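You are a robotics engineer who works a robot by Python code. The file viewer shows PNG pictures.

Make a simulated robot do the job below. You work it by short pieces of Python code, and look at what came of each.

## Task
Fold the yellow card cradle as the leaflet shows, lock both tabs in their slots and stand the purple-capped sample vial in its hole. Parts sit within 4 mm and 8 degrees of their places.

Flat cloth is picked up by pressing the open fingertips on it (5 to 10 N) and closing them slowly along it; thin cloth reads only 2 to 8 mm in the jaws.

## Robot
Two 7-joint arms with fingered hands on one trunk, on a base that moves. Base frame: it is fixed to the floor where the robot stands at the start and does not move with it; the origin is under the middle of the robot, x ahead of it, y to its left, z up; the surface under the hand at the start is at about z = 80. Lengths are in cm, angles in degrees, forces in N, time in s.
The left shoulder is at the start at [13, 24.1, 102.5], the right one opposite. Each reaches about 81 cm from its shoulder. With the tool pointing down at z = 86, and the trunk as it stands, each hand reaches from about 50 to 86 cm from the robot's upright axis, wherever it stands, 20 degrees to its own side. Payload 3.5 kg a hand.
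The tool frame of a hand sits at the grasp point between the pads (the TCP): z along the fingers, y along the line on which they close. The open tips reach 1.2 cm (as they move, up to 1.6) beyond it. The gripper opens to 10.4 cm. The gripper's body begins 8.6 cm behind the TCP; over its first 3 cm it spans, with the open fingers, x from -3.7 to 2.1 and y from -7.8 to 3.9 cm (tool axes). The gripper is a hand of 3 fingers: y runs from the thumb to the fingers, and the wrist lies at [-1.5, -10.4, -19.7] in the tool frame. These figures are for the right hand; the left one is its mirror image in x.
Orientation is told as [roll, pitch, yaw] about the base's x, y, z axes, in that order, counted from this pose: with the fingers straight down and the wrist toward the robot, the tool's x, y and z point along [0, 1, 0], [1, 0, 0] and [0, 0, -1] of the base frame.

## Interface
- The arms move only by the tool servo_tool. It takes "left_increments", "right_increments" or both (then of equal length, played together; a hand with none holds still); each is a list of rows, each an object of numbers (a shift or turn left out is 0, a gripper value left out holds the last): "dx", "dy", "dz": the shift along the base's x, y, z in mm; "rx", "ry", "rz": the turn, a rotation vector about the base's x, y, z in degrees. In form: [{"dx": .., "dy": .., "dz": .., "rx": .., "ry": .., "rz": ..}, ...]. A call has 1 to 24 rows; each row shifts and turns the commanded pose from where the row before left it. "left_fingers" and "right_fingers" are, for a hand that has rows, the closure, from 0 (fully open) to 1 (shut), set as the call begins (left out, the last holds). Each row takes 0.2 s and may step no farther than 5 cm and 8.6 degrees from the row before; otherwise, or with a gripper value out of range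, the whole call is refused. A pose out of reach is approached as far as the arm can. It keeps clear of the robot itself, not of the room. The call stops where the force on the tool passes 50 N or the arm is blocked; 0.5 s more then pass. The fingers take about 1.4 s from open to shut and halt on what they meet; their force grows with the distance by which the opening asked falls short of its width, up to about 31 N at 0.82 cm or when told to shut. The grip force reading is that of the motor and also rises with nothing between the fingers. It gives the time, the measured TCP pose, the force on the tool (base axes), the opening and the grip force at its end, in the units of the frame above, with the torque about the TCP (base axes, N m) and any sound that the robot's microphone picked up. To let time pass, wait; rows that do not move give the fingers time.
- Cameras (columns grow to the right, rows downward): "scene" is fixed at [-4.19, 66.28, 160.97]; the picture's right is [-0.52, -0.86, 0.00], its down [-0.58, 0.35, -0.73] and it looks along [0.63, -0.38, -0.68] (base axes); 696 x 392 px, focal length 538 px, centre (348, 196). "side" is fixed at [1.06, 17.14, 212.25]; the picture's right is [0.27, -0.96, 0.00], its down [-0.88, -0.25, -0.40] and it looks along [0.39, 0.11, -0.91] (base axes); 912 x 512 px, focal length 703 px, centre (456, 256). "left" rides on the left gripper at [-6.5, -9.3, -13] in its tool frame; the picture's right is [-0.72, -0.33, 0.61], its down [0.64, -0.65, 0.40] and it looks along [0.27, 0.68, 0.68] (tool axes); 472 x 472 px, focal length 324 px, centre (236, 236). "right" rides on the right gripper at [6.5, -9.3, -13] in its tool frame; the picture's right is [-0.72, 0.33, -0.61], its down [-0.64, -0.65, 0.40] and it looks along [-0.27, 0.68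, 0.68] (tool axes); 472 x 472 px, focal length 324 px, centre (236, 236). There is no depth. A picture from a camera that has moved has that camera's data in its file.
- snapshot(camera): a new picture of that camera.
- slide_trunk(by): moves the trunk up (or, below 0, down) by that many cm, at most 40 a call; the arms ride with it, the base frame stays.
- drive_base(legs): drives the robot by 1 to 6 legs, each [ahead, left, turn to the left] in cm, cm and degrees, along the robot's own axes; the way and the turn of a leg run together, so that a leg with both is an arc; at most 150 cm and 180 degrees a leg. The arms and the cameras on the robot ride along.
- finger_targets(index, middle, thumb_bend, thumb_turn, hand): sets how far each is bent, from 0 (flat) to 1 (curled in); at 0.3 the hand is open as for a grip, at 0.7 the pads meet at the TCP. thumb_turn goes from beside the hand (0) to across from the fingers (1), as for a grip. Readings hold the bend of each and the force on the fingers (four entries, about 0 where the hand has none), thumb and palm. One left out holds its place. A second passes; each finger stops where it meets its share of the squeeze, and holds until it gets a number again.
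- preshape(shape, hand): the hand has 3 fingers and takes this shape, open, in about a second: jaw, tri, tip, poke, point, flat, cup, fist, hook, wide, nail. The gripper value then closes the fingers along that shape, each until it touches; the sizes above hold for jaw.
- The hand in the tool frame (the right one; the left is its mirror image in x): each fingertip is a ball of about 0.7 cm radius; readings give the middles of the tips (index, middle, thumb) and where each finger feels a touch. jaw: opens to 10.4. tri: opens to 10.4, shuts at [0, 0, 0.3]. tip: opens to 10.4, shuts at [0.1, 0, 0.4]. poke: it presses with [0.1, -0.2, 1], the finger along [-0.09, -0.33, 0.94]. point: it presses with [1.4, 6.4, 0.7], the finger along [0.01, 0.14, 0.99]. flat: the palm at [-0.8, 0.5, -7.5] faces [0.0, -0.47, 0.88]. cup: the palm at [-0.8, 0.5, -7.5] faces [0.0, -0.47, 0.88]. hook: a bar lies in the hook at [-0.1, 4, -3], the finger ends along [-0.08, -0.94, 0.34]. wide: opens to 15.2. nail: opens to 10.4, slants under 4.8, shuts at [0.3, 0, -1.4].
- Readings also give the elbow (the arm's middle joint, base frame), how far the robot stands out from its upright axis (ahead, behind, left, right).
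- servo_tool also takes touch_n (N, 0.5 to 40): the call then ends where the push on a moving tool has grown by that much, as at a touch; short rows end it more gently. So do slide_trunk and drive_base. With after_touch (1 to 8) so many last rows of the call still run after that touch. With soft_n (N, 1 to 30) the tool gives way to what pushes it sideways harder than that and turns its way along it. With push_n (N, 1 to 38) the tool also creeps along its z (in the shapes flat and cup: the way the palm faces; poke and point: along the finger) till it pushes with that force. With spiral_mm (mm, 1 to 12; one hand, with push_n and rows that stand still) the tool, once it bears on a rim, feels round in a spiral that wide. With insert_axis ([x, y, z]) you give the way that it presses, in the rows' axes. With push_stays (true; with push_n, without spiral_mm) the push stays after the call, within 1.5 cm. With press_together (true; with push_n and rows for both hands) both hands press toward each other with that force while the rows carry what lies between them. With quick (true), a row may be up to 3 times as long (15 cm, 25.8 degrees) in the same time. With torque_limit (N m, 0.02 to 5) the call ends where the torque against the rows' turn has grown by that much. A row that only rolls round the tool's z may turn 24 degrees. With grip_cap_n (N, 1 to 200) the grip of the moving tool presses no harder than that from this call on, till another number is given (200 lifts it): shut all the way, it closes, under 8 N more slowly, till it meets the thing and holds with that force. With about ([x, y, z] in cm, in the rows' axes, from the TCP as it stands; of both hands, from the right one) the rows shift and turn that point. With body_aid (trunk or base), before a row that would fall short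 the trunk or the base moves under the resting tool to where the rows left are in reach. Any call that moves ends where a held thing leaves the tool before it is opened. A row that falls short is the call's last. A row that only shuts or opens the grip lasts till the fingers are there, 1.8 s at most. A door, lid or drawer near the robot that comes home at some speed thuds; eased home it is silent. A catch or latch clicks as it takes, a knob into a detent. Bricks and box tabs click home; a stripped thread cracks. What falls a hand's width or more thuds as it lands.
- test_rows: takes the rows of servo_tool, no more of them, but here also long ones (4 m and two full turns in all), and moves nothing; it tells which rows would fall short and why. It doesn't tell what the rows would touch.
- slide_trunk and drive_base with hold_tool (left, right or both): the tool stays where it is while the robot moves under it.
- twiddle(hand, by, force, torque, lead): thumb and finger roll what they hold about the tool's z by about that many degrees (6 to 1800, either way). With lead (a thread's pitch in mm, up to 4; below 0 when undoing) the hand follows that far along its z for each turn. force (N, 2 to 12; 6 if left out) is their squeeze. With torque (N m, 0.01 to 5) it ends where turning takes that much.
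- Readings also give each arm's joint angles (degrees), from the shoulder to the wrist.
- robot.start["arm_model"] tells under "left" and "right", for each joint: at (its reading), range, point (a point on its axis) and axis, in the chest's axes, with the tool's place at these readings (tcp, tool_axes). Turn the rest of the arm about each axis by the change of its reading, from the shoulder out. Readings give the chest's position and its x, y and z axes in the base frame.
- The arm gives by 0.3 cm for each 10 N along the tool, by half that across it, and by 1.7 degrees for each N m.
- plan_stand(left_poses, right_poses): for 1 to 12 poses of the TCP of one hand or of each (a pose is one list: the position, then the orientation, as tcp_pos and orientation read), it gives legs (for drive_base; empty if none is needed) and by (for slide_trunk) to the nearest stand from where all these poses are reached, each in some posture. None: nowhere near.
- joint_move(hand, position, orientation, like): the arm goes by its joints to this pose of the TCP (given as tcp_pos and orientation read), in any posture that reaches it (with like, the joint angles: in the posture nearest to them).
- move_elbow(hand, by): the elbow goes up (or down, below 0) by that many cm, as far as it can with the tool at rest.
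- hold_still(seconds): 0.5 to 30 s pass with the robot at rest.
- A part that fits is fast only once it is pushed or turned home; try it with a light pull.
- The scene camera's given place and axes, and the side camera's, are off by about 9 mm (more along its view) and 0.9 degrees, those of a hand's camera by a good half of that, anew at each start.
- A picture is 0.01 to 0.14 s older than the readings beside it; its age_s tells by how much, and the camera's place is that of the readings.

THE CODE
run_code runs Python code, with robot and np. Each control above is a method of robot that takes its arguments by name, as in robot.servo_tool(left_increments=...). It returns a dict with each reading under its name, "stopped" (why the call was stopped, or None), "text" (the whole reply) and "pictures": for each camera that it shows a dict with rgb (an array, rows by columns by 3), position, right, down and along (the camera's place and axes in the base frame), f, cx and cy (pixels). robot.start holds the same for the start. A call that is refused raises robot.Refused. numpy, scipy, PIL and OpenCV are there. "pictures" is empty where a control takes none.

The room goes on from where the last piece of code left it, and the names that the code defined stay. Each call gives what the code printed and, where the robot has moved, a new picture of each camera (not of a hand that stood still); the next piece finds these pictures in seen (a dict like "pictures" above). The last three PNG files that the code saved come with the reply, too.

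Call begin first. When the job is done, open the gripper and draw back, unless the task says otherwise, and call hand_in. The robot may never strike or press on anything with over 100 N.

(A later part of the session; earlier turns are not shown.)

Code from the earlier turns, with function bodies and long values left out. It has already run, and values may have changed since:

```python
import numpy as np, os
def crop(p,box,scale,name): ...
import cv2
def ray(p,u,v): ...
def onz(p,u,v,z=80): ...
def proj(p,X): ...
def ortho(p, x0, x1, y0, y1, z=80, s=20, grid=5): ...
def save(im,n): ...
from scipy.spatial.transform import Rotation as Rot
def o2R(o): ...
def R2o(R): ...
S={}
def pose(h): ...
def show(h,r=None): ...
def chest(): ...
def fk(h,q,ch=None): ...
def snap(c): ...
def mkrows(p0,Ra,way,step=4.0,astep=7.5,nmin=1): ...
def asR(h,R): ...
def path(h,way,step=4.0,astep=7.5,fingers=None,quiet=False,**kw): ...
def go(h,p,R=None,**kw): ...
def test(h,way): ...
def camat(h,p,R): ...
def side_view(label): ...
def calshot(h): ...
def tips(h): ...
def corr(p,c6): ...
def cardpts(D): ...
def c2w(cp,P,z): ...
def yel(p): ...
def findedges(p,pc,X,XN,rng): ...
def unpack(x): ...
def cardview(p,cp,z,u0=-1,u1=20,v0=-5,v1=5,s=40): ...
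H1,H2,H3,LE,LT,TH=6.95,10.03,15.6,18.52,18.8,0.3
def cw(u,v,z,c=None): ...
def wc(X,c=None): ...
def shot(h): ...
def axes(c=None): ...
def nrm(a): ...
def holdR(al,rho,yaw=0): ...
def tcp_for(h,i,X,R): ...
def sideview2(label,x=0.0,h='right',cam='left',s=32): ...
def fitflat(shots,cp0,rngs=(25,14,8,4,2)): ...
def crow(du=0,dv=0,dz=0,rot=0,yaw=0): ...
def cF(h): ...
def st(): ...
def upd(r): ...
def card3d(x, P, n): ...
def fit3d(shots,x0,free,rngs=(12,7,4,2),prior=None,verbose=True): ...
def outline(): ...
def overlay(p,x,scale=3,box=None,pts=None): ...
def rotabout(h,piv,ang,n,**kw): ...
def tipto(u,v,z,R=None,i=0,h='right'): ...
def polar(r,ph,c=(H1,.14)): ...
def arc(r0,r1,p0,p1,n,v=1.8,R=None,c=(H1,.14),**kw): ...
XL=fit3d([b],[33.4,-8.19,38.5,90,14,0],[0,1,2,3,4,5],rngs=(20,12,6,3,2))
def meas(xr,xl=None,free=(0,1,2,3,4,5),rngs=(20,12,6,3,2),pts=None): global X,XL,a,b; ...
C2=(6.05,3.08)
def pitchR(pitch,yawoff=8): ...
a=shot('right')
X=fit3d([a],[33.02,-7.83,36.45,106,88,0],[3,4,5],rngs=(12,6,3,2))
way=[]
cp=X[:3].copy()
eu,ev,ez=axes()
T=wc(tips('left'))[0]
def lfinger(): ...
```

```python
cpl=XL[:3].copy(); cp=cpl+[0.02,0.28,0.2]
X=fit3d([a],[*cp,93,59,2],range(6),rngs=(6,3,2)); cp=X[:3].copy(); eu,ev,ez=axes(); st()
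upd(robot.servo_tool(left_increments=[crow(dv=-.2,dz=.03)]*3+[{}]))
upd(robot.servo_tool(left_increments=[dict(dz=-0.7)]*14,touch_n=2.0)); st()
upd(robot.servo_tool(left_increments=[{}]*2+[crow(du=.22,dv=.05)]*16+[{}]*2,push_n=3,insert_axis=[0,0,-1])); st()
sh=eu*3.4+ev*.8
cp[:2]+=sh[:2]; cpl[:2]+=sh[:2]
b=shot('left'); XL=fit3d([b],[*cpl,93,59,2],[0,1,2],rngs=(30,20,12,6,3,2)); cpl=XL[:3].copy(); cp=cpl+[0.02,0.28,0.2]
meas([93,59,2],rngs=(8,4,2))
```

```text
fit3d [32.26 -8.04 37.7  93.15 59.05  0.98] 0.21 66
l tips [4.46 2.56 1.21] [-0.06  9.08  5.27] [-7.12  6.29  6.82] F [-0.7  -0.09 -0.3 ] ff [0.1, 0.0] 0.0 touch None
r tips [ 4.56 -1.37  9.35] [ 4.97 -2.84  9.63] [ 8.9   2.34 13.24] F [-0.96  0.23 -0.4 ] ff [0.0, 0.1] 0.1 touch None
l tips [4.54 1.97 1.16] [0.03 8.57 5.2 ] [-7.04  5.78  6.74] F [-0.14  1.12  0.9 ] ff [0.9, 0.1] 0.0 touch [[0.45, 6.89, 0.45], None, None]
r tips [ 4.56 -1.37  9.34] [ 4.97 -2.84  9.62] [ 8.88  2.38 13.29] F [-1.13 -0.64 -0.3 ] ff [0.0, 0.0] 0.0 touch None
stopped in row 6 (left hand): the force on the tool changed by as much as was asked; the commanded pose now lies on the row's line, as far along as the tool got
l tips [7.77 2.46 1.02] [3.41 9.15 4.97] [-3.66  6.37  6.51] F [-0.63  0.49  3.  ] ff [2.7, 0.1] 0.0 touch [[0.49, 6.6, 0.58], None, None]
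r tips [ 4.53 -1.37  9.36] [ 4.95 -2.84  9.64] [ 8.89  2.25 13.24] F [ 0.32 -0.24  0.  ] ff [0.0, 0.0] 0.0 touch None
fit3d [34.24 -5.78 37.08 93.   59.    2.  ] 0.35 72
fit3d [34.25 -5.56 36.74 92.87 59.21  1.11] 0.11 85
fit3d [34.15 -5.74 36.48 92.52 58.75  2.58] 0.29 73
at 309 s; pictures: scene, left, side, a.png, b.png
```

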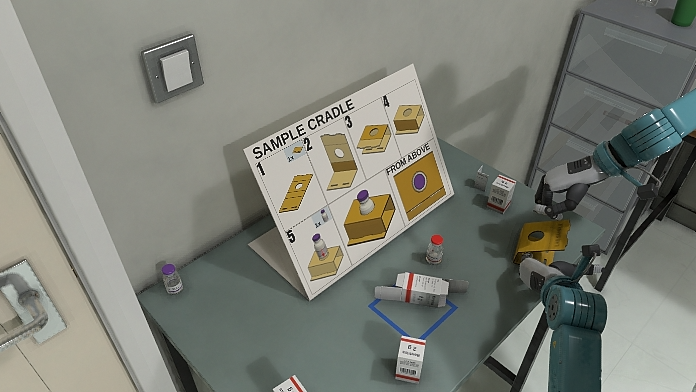

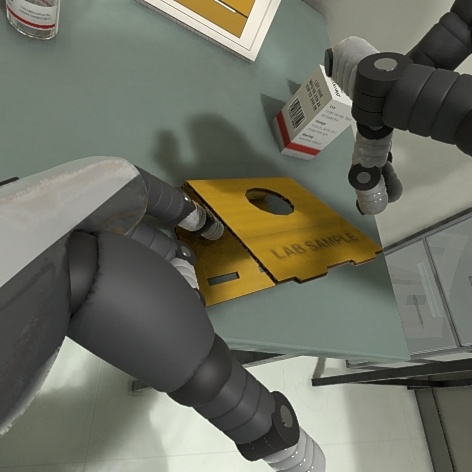

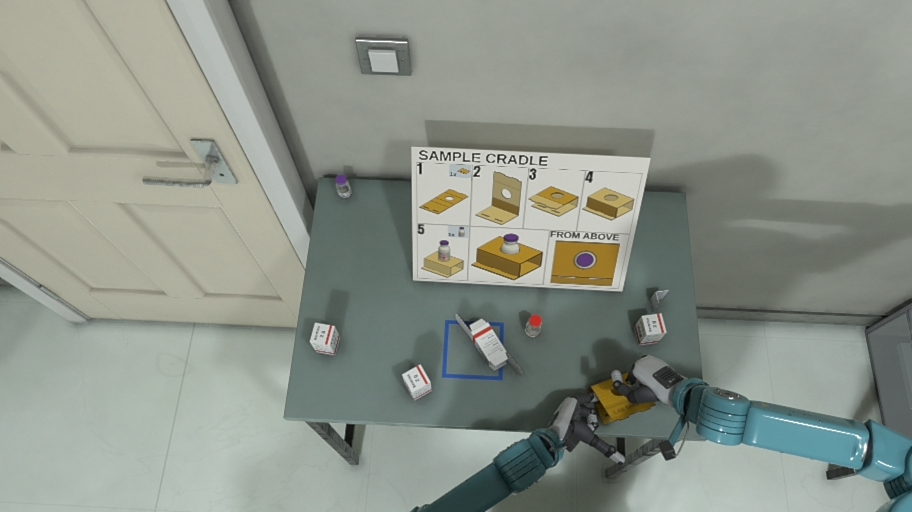

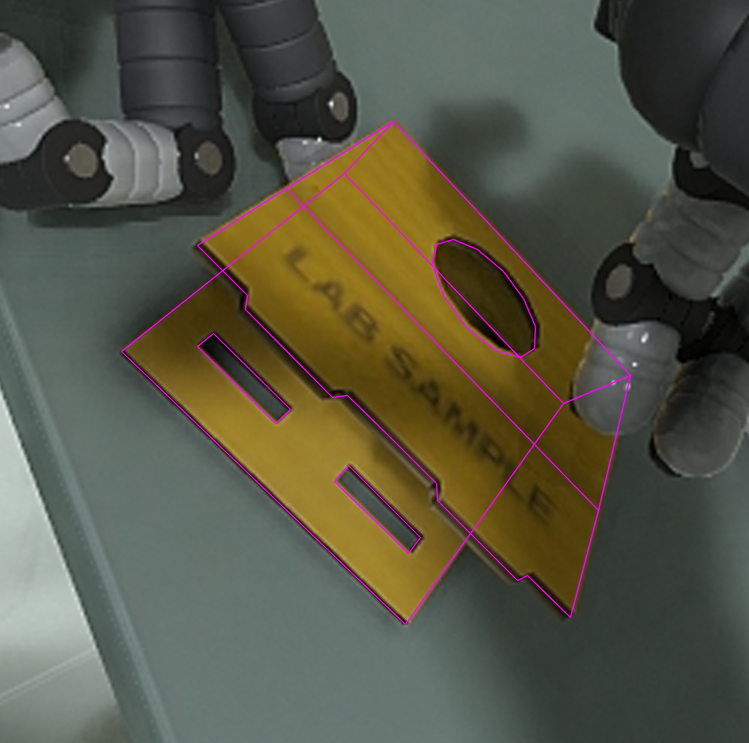

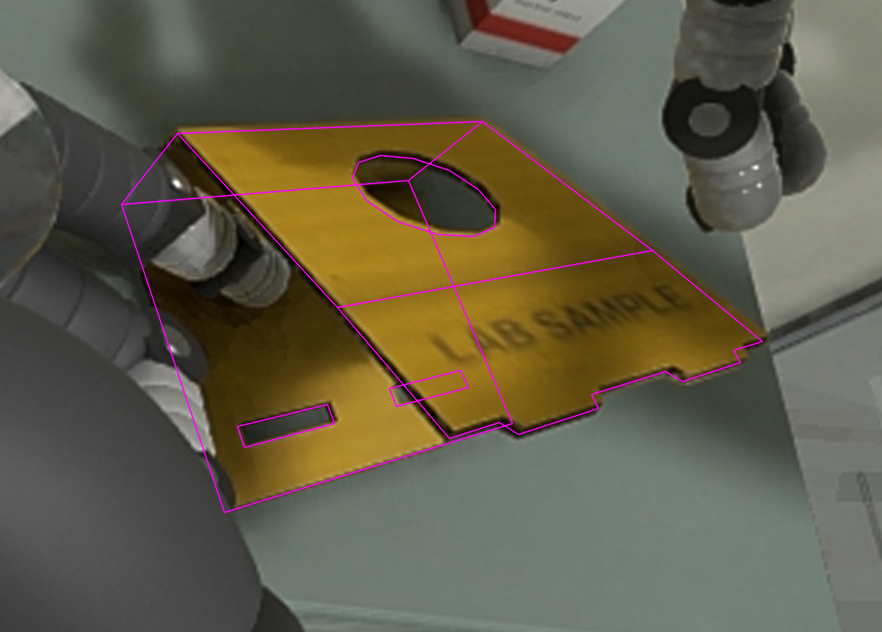

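```python
cp=X[:3].copy(); cpl=XL[:3].copy(); eu,ev,ez=axes(); st()
upd(robot.servo_tool(left_increments=[crow(dz=.2)]*4+[{}]*2)); st()
if S['left_finger forces'][0]<0.3:
    T=wc(tips('left'))[0]
    upd(robot.servo_tool(left_increments=[crow(du=(3.2-T[0])/4,dv=(2.25-T[1])/4)]*4+[{}])); st()
    upd(robot.servo_tool(left_increments=[dict(dz=-0.7)]*16,touch_n=2.5))
    upd(robot.servo_tool(left_increments=[{}]*8,push_n=6,push_stays=True,insert_axis=[0,0,-1])); st(); print(wc(lfinger()))
go('right',cw(4,-1,14),pitchR(-15),quiet=True)
upd(robot.preshape(shape='jaw',hand='right')); upd(robot.servo_tool(right_increments=[{}]*2,right_fingers=0.0)); print(S['right_fingertips'])
RT=pitchR(-15)
path('right',[tipto(-0.5,1.0,9.5,RT,2)],step=2,quiet=True); st()
meas([93,59,2],rngs=(10,6,3,2))
```

```text
l tips [4.65 1.79 1.02] [0.18 8.41 4.97] [-6.84  5.5   6.51] F [-0.64  0.48  3.  ] ff [2.7, 0.1] 0.0 touch [[0.49, 6.6, 0.58], None, None]
r tips [ 1.48 -2.09  9.36] [ 1.92 -3.55  9.64] [ 5.78  1.6  13.24] F [ 0.32 -0.24  0.  ] ff [0.0, 0.0] 0.0 touch None
l tips [4.85 2.11 1.61] [0.22 8.56 5.64] [-6.8   5.66  7.18] F [ 0.5  0.  -0.3] ff [0.1, 0.1] 0.0 touch None
r tips [ 1.5  -2.1   9.35] [ 1.94 -3.56  9.63] [ 5.67  1.77 13.28] F [ 0.02 -0.64  0.4 ] ff [0.0, 0.0] 0.1 touch None
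l tips [3.12 2.19 1.68] [-1.51  8.65  5.7 ] [-8.53  5.74  7.25] F [-0.6  0.7 -0.1] ff [0.1, 0.0] 0.0 touch None
r tips [ 1.49 -2.09  9.35] [ 1.93 -3.55  9.63] [ 5.81  1.6  13.27] F [0.1 0.3 0.3] ff [0.1, 0.0] 0.0 touch None
l tips [3.14 2.02 1.07] [-1.48  8.62  4.82] [-8.51  5.71  6.31] F [-1.08  1.06  5.8 ] ff [5.8, 0.0] 0.0 touch [[0.18, 6.69, 0.54], None, None]
r tips [ 1.49 -2.08  9.36] [ 1.92 -3.54  9.64] [ 5.64  1.73 13.26] F [-0.24 -0.32  0.2 ] ff [0.0, 0.1] 0.0 touch None
[[3.14 2.02 1.07]
 [3.28 3.3  1.9 ]
 [3.5  5.39 3.26]
 [3.87 8.76 5.44]]
[[0.69, 5.95, 0.31], [-1.12, 5.91, 0.4], [-0.01, -5.89, 0.2]]
l tips [3.14 2.02 1.07] [-1.5   8.6   4.83] [-8.54  5.68  6.29] F [0.26 0.18 5.8 ] ff [5.5, 0.0] 0.0 touch [[0.13, 6.72, 0.52], None, None]
r tips [10.87  3.42 12.37] [11.1   1.62 12.34] [-0.38  1.07  9.43] F [-0.06 -0.58 -0.4 ] ff [0.0, 0.0] 0.0 touch None
fit3d [34.65 -5.52 37.27 92.37 59.5  -0.43] 0.11 63
fit3d [34.42 -5.9  37.05 91.31 59.22  2.61] 0.29 72
at 320 s; pictures: scene, right, left, side, a.png, b.png
```

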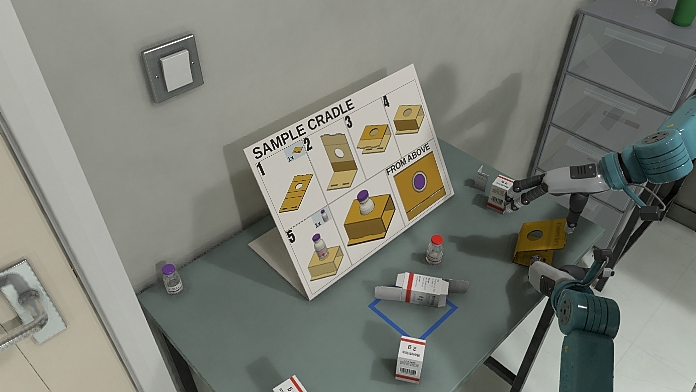

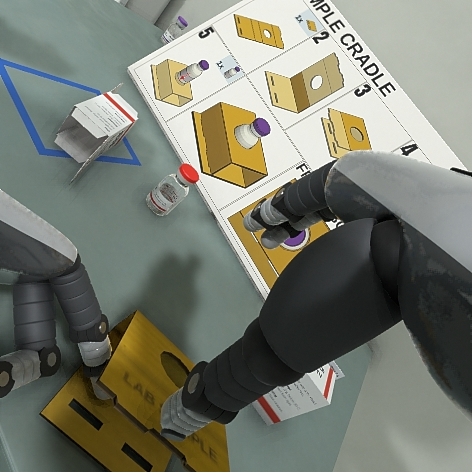

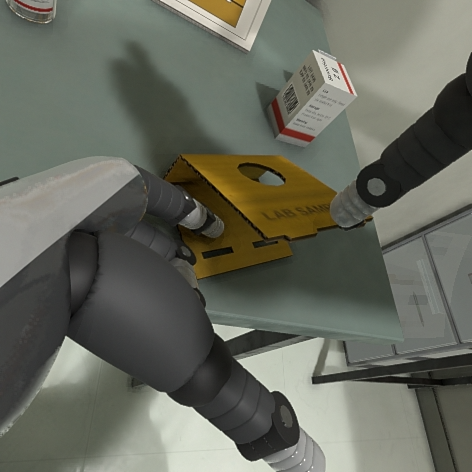

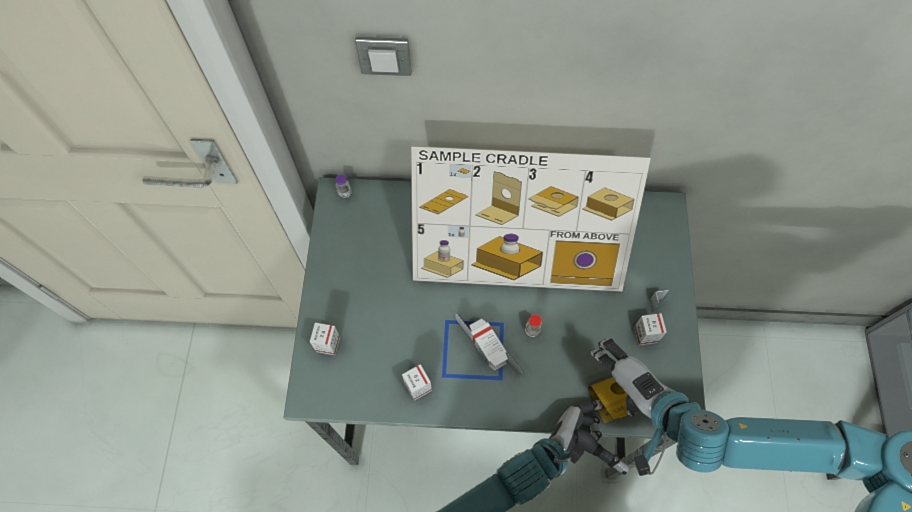

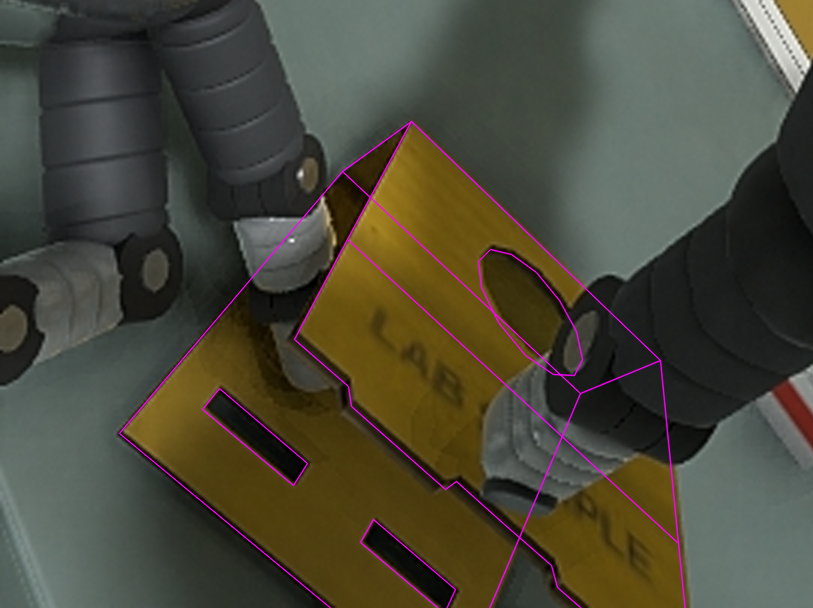

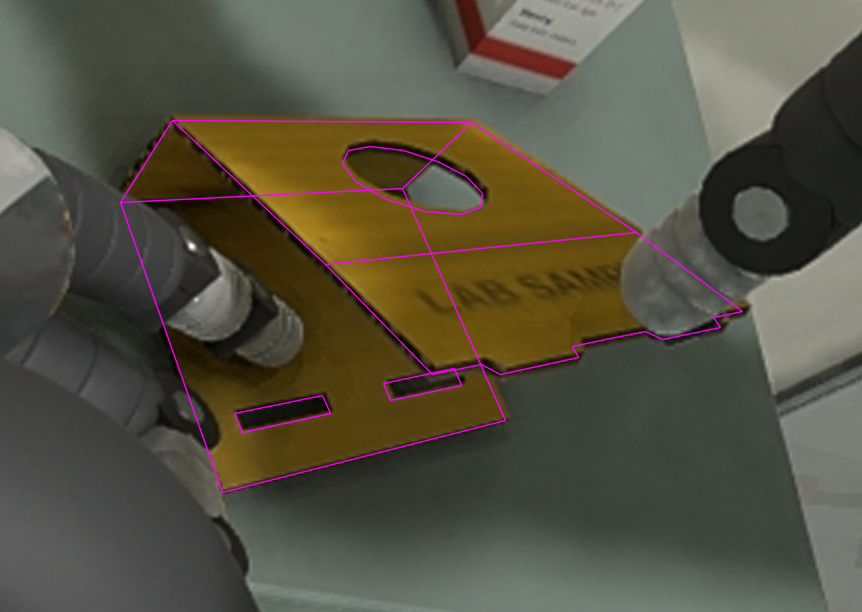

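```python
cp=X[:3].copy(); cpl=XL[:3].copy(); eu,ev,ez=axes(); RT=pitchR(-15)
def uz(h1,td,h3,lev,off=0.0):
    d=lambda a:np.array([np.cos(np.radians(a)),np.sin(np.radians(a))])
    p=np.array([H1,.14])+(H2-H1)*d(h1)+(H3-H2)*d(td)+lev*d(td+h3)
    return p+off*d(td+h3-90)
def thumbpath(A,B,n,v=1.0,**kw):
    way=[]
    for t in np.linspace(0,1,n+1)[1:]:
        s=np.array(A,float)*(1-t)+np.array(B,float)*t; u,z=uz(*s,0.87); way.append(tipto(u,v,z,RT,2))
    return path('right',way,step=2,quiet=True,**kw)
u,z=uz(93,152,2,2.3,1.3); go('right',tipto(u,1.0,z,RT,2)[0],RT,step=1,quiet=True)
thumbpath([93,150,2,2.3],[100,175,8,2.35],14,touch_n=4); upd(robot.hold_still(seconds=.6)); st()
meas([100,75,8],free=(3,4,5),rngs=(12,6,3,2))
```

```text
l tips [2.79 2.19 1.07] [-1.78  8.82  4.82] [-8.84  5.97  6.29] F [-0.43  1.08  6.  ] ff [8.4, 0.1] 0.0 touch [[0.25, 6.74, 0.49], None, None]
r tips [9.8  3.31 7.37] [10.03  1.51  7.35] [-1.56  0.95  4.5 ] F [0.84 0.11 0.5 ] ff [0.1, 0.0] 0.5 touch [None, None, [0.14, -6.19, 0.82]]
fit3d [ 34.65  -5.52  37.27 109.28  67.08  -0.63] 0.5 34
fit3d [ 34.42  -5.9   37.05 106.1   68.45   8.85] 0.5 40
at 324 s; pictures: scene, right, side, a.png, b.png
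```

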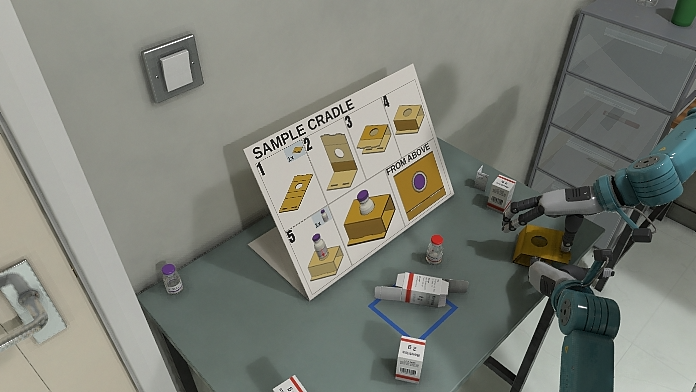

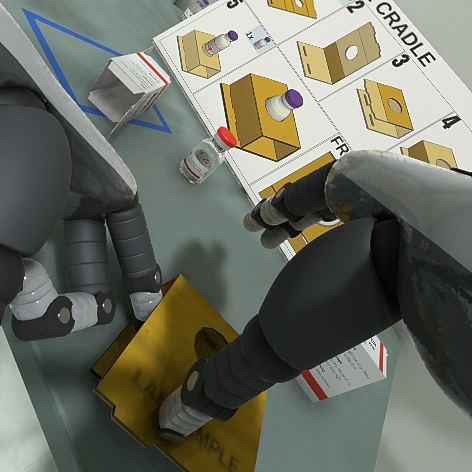

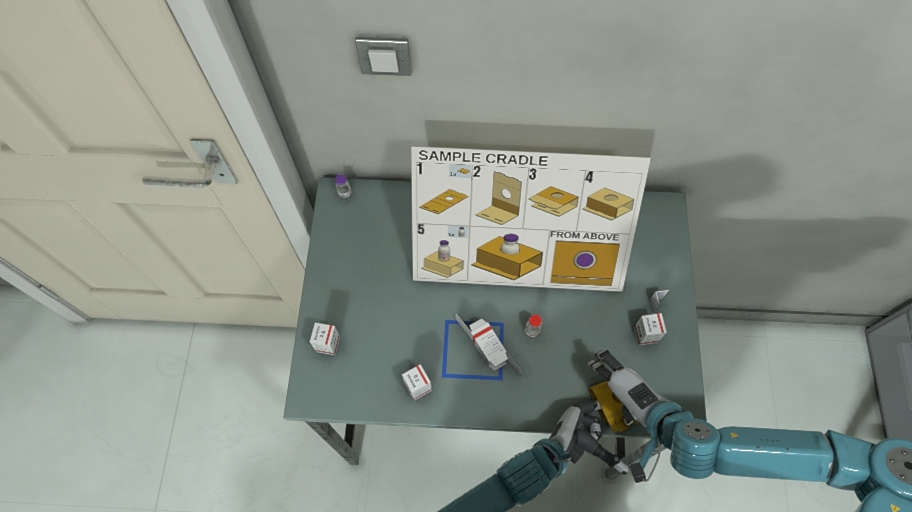

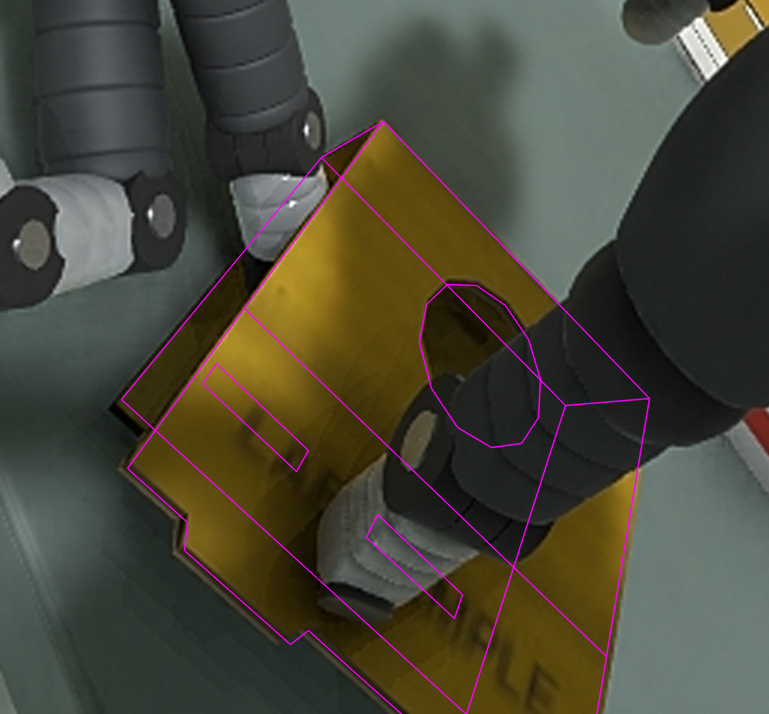

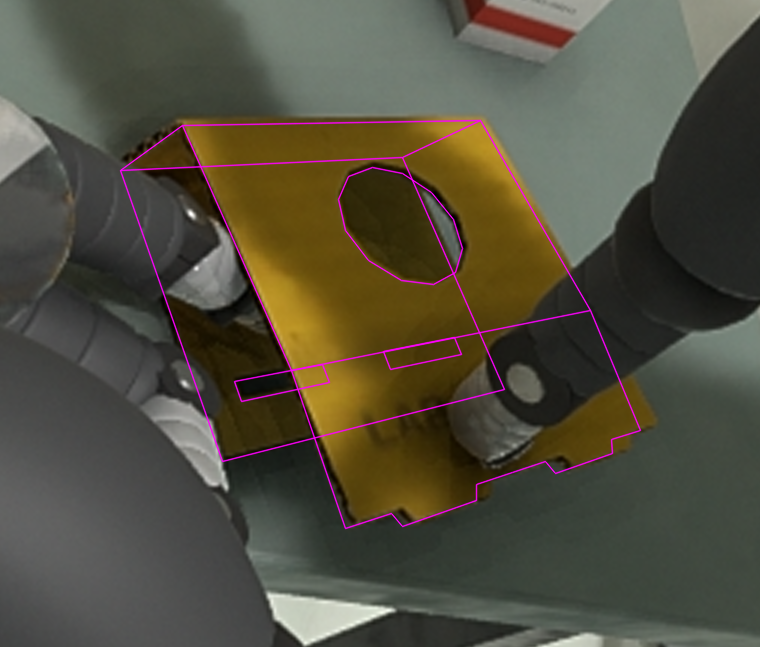

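```python
thumbpath([107,176,4,2.15],[103,176.5,55,2.0],16,touch_n=6); upd(robot.hold_still(seconds=.6)); st()
meas([104,72,52],free=(3,4,5),rngs=(12,6,3,2))
```

```text
l tips [2.73 2.21 0.99] [-1.69  8.91  4.67] [-8.75  6.06  6.17] F [1.89 0.83 5.4 ] ff [18.1, 0.0] 0.0 touch [[0.1, 6.68, 0.58], None, None]
r tips [9.91 3.42 5.4 ] [10.14  1.62  5.37] [-1.37  1.    2.67] F [-2.75 -1.8   2.8 ] ff [0.0, 0.0] 3.9 touch [None, None, [-0.03, -5.66, 0.62]]
fit3d [ 34.65  -5.52  37.27 106.04  76.24  34.05] 0.59 30
fit3d [ 34.42  -5.9   37.05 101.64  79.63  28.33] 0.44 33
at 329 s; pictures: scene, right, side, a.png, b.png
```

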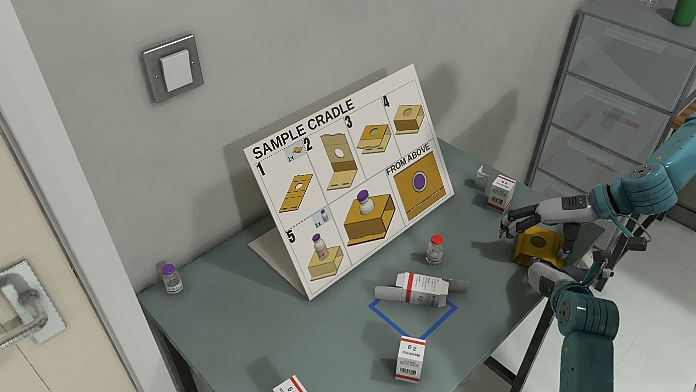

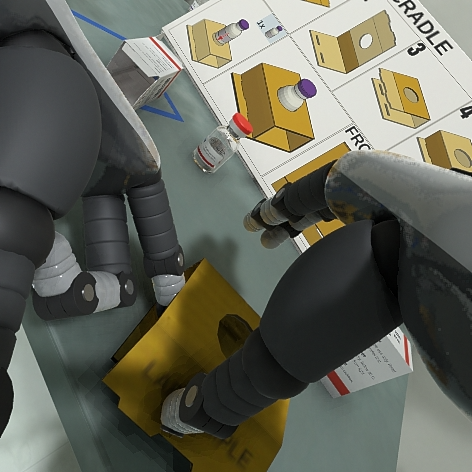

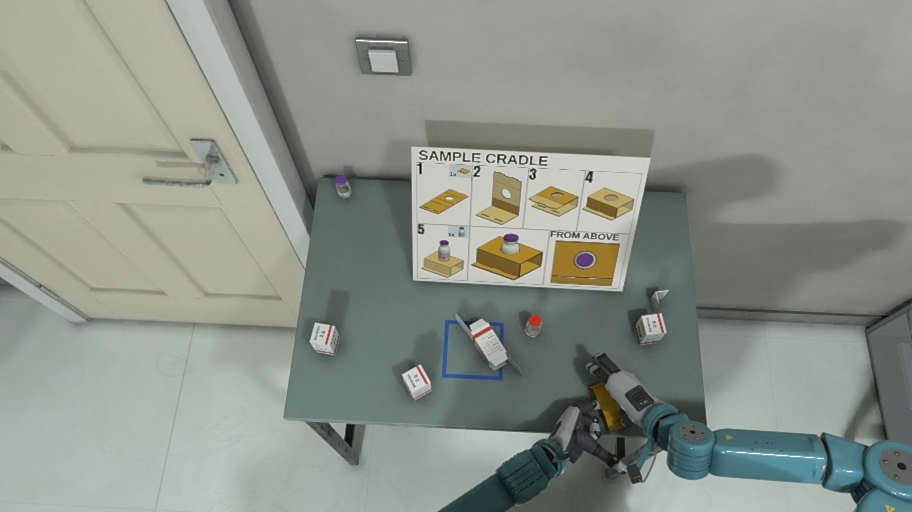

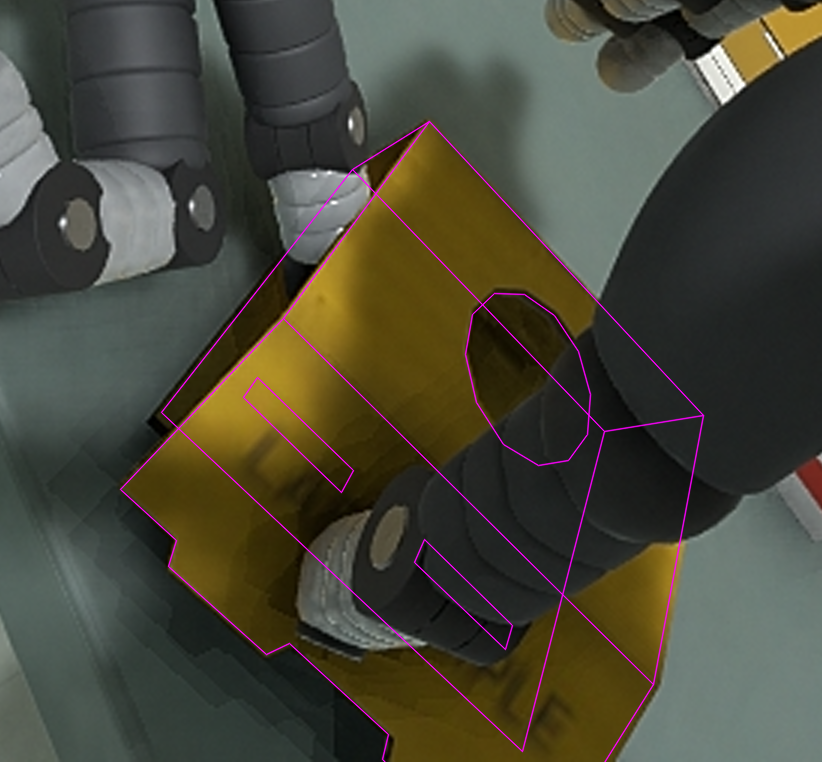

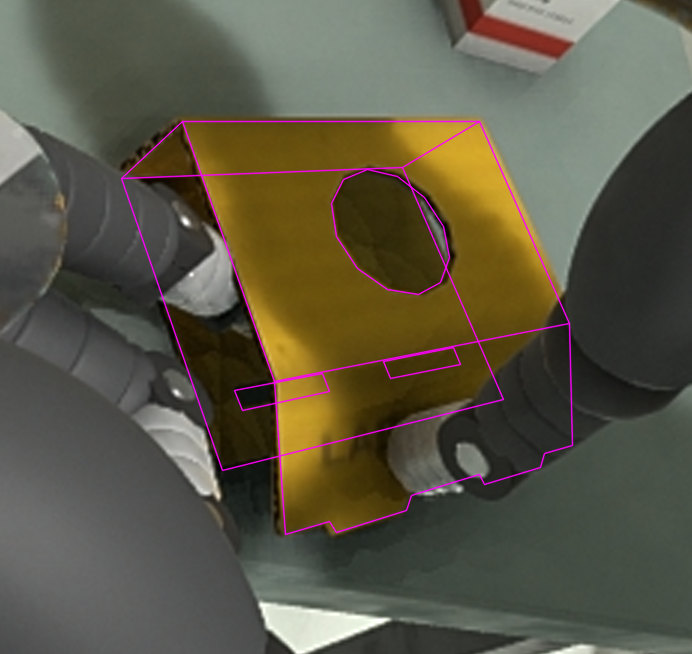

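```python
path('right',[tipto(-1.7,1.0,4.6,RT,2),tipto(-1.3,1.0,7,RT,2),tipto(-0.6,1.2,9.5,RT,2)],step=.7,quiet=True); st()
ab=tips('left')[0]-pose('left')[0]
w=eu*1.0
upd(robot.servo_tool(left_increments=[dict(rx=float(w[0]),ry=float(w[1]))]*6+[{}]*5,about=[float(x) for x in ab],push_n=6,push_stays=True,insert_axis=[0,0,-1])); st(); print(wc(lfinger()))
def thR(pitch,roll=15,yawoff=8): return Rot.from_rotvec(eu*np.radians(roll)).as_matrix()@pitchR(pitch,yawoff)
path('right',[tipto(-0.6,1.5,9.5,thR(-8),2)],step=2,astep=4,quiet=True); st()
for h,s in(('left',-1),('right',1)):
    p_,R_=pose(h); print(h,'cam',wc(p_+R_@[6.5*s,-9.3,-13]),'wrist',wc(p_+R_@[-1.5*s,-10.4,-19.7]))
meas([93,60,8],rngs=(14,8,4,2))
```

```text
l tips [2.82 2.25 1.  ] [-1.75  8.87  4.72] [-8.82  6.03  6.18] F [-0.91  0.95  6.8 ] ff [6.8, 0.0] 0.0 touch [[0.05, 6.7, 0.44], None, None]
r tips [10.88  3.55 12.32] [11.11  1.75 12.28] [-0.45  1.12  9.35] F [-0.47  0.86  0.  ] ff [0.0, 0.1] 0.0 touch None
l tips [2.84 2.06 1.02] [-1.73  8.24  5.42] [-8.77  5.23  6.62] F [0.66 0.38 5.  ] ff [6.4, 0.0] 0.0 touch [[0.06, 6.72, 0.52], None, None]
r tips [10.89  3.52 12.3 ] [11.12  1.72 12.26] [-0.44  1.11  9.33] F [-0.14  0.48 -0.2 ] ff [0.0, 0.0] 0.1 touch None
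[[2.84 2.06 1.02]
 [2.99 3.24 1.97]
 [3.23 5.18 3.53]
 [3.62 8.3  6.03]]
l tips [2.84 2.05 1.03] [-1.73  8.23  5.43] [-8.78  5.22  6.63] F [ 0.38 -0.66  7.  ] ff [6.5, 0.0] 0.0 touch [[0.12, 6.74, 0.53], None, None]
r tips [10.9   3.41 11.53] [11.13  1.69 11.01] [-0.72  1.45  9.49] F [ 0.58 -0.06  0.5 ] ff [0.0, 0.0] 0.1 touch None
left cam [-4.08 11.84 18.43] wrist [-4.2  21.99 15.8 ]
right cam [-6.68  4.04 23.11] wrist [-7.56 -5.48 27.42]
fit3d [34.55 -5.44 37.   93.73 57.13 25.95] 0.25 43
fit3d [34.35 -5.85 37.13 93.03 58.44 22.58] 0.31 66
at 337 s; pictures: scene, right, left, side, a.png, b.png
```

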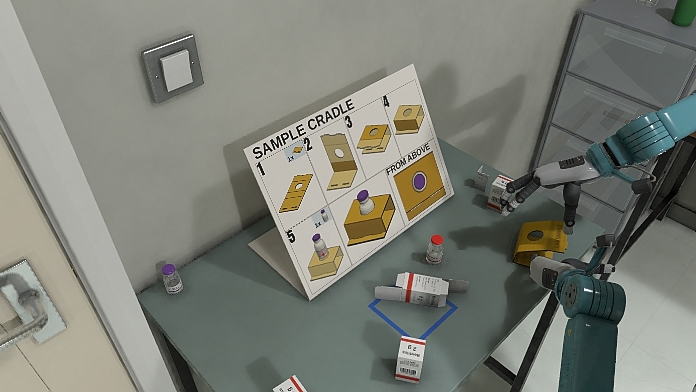

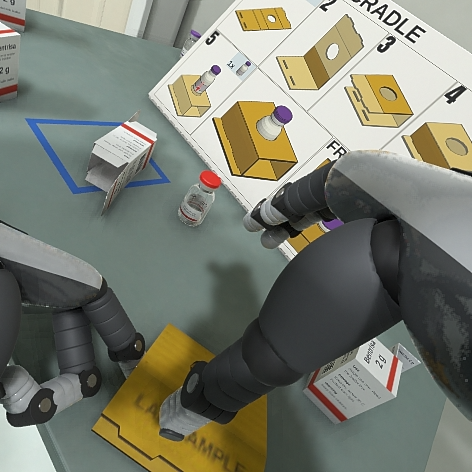

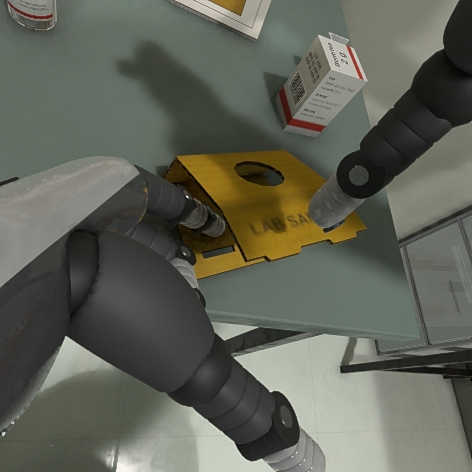

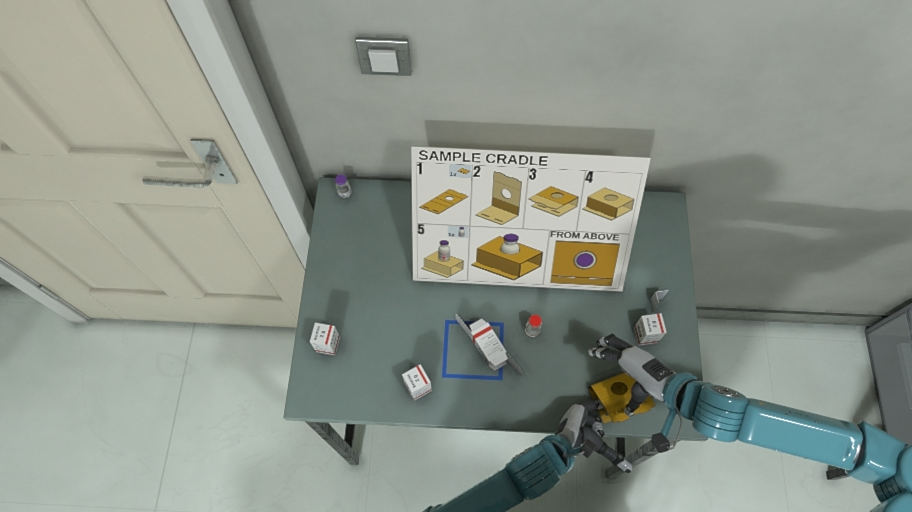

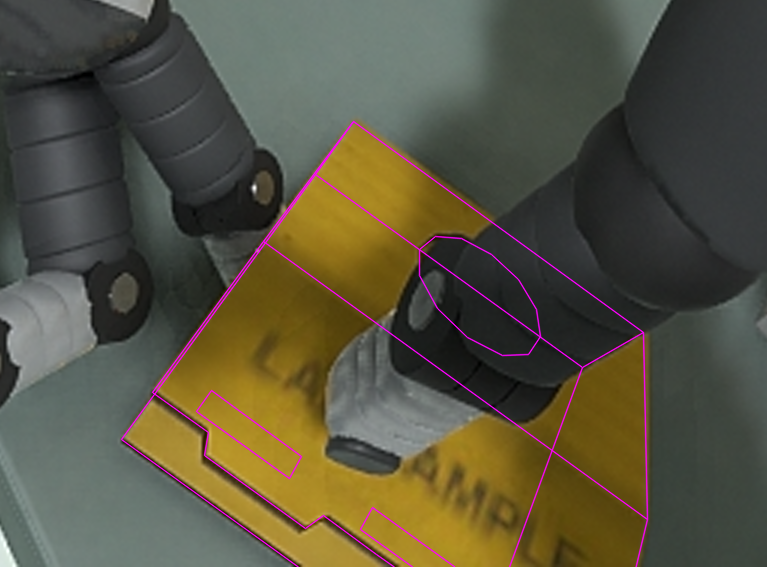

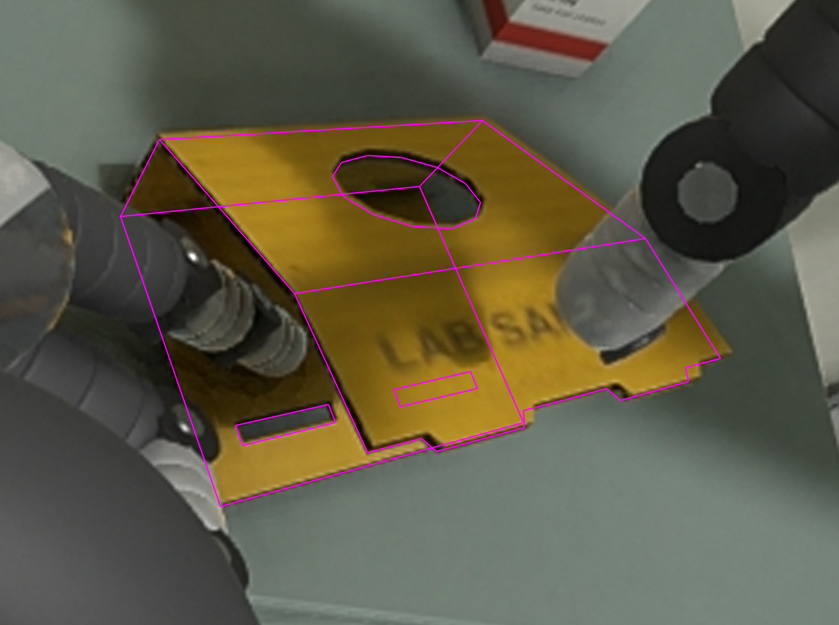

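```python
cp=X[:3].copy(); cpl=XL[:3].copy(); eu,ev,ez=axes()
def thumbpath(A,B,n,v=1.6,**kw):
    way=[]
    for t in np.linspace(0,1,n+1)[1:]:
        s=np.array(A,float)*(1-t)+np.array(B,float)*t; u,z=uz(*s[:4],0.87); way.append(tipto(u,v,z,thR(s[4]),2))
    return path('right',way,step=2,quiet=True,**kw)
u,z=uz(93.5,151,24,2.7,1.4); path('right',[tipto(u,1.6,z,thR(-3),2)],step=1,quiet=True); st()
thumbpath([93.5,149,24,2.7,-3],[100,170,28,2.65,-6],12,touch_n=5); st()
thumbpath([100,170,28,2.65,-6],[100,173,66,2.35,-14],14,touch_n=6); upd(robot.hold_still(seconds=.6)); st()
meas([100,74,60],free=(3,4,5),rngs=(12,6,3,2))
```

```text
l tips [2.86 1.94 1.03] [-1.74  8.1   5.43] [-8.77  5.06  6.63] F [0.18 0.24 6.7 ] ff [6.4, 0.0] 0.0 touch [[0.15, 6.65, 0.48], None, None]
r tips [11.12  3.94  8.69] [11.34  2.23  8.15] [-0.59  1.78  7.58] F [ 0.5 -0.   0.4] ff [0.0, 0.0] 0.0 touch None
l tips [2.85 1.94 1.02] [-1.75  8.11  5.41] [-8.78  5.06  6.62] F [0.68 0.74 6.1 ] ff [12.8, 0.0] 0.1 touch [[0.1, 6.62, 0.51], None, None]
r tips [9.82 3.47 5.92] [10.04  1.76  5.38] [-1.66  1.54  4.26] F [ 1.26 -0.82  0.9 ] ff [0.0, 0.1] 1.4 touch [None, None, [-0.19, -5.79, 0.72]]
l tips [2.87 1.81 0.98] [-1.72  8.14  5.4 ] [-8.74  5.08  6.61] F [1.44 1.42 6.2 ] ff [12.2, 0.0] 0.0 touch [[0.09, 6.63, 0.5], None, None]
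r tips [10.1   3.26  5.41] [10.32  1.53  4.91] [-1.09  1.78  2.47] F [-2.12 -1.66  1.4 ] ff [0.1, 0.1] 2.6 touch [None, None, [-0.06, -5.32, 0.55]]
fit3d [ 34.55  -5.44  37.   103.37  69.06  63.65] 0.3 29
fit3d [34.35 -5.85 37.13 97.47 73.89 60.97] 0.47 31
at 346 s; pictures: scene, right, side, a.png, b.png
```

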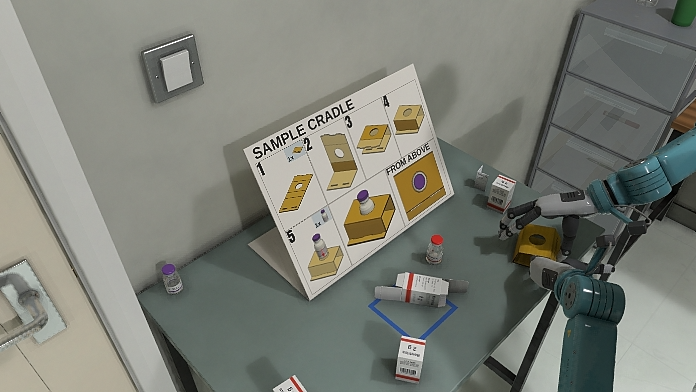

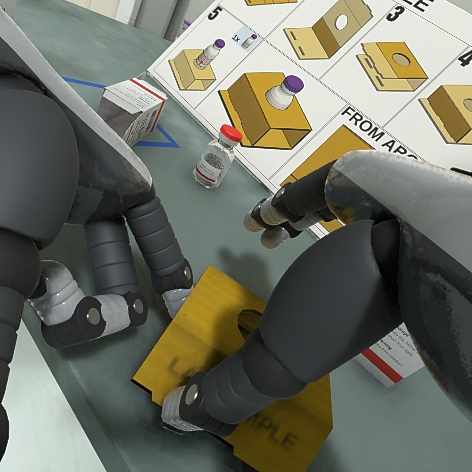

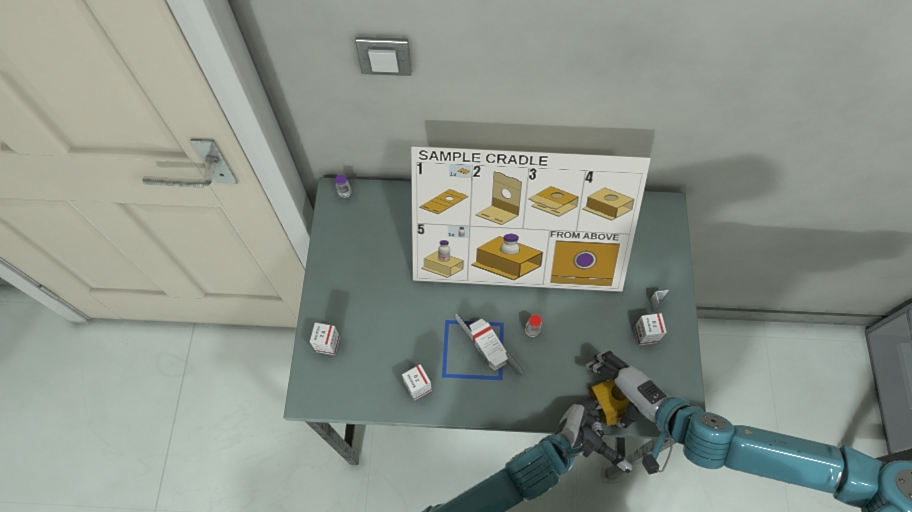

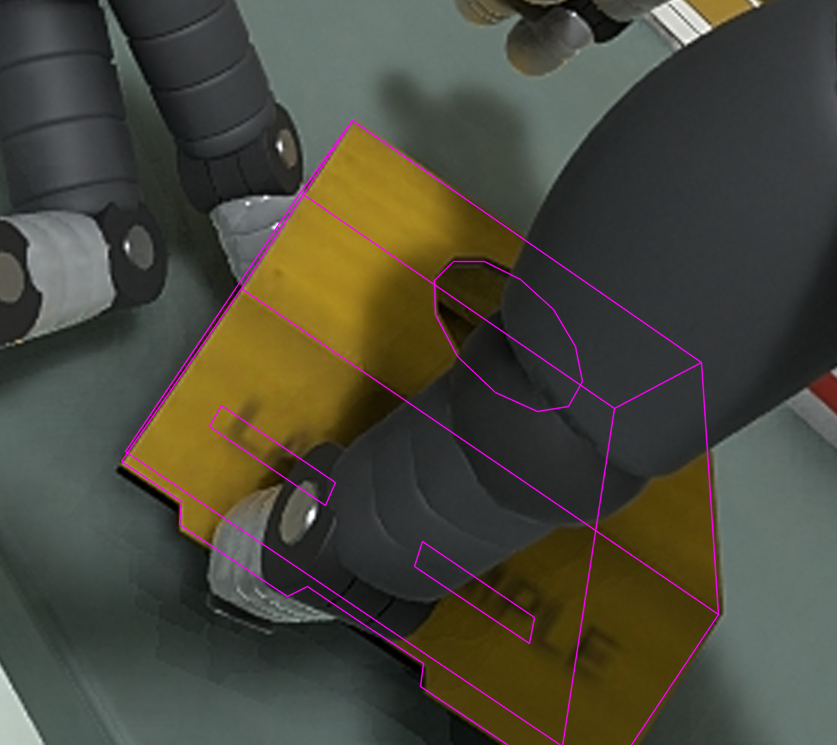

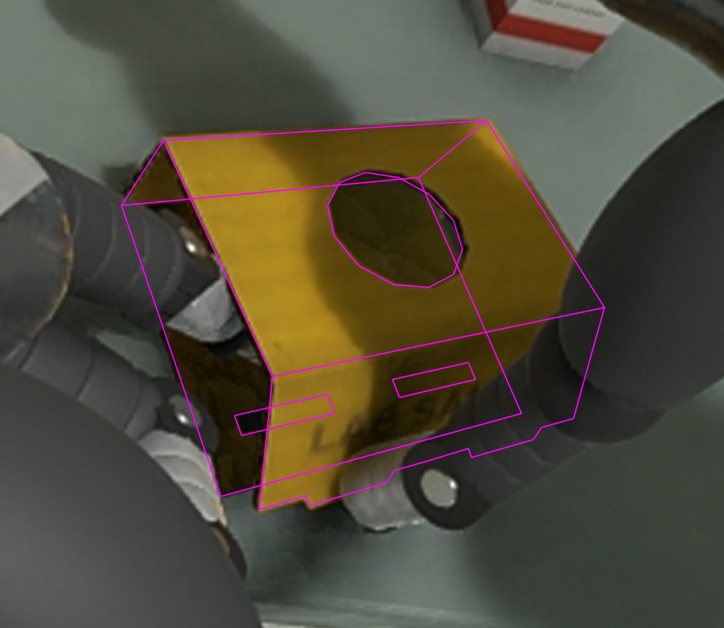

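```python
thumbpath([100,172.5,66,2.3,-14],[92,173,94,2.05,-20],12,touch_n=6); upd(robot.hold_still(seconds=.6)); st()
meas([90,84,90],free=(3,4,5),rngs=(12,6,3,2))
for x in(X,XL): print('tab tip',wc(card3d(x,[[LT,2]],0),x[:3]),'h3',wc(card3d(x,[[H3,2]],0),x[:3]))
save(np.hstack([cv2.resize(a['rgb'][230:472,80:340],None,fx=3,fy=3,interpolation=cv2.INTER_CUBIC),cv2.resize(b['rgb'][110:352,130:390],None,fx=3,fy=3,interpolation=cv2.INTER_CUBIC)]),'c.png')
```

```text
l tips [2.95 1.87 1.08] [-1.74  8.11  5.41] [-8.77  5.06  6.61] F [ 0.96 -0.22  6.3 ] ff [7.7, 0.0] 0.0 touch [[0.09, 6.78, 0.45], None, None]
r tips [11.1   2.8   6.04] [11.34  1.06  5.57] [0.34 1.46 1.94] F [-2.66  2.13  0.7 ] ff [0.0, 0.0] 2.2 touch [None, None, [-0.13, -5.1, 0.4]]
fit3d [34.55 -5.44 37.   81.9  89.99 86.09] 0.66 34
fit3d [34.35 -5.85 37.13 83.78 86.02 90.02] 0.3 36
tab tip [[1.2  2.   0.82]] h3 [[1.87 2.   3.95]]
tab tip [[1.24 2.   1.02]] h3 [[1.8  2.   4.17]]
at 352 s; pictures: scene, right, side, a.png, b.png, c.png
```

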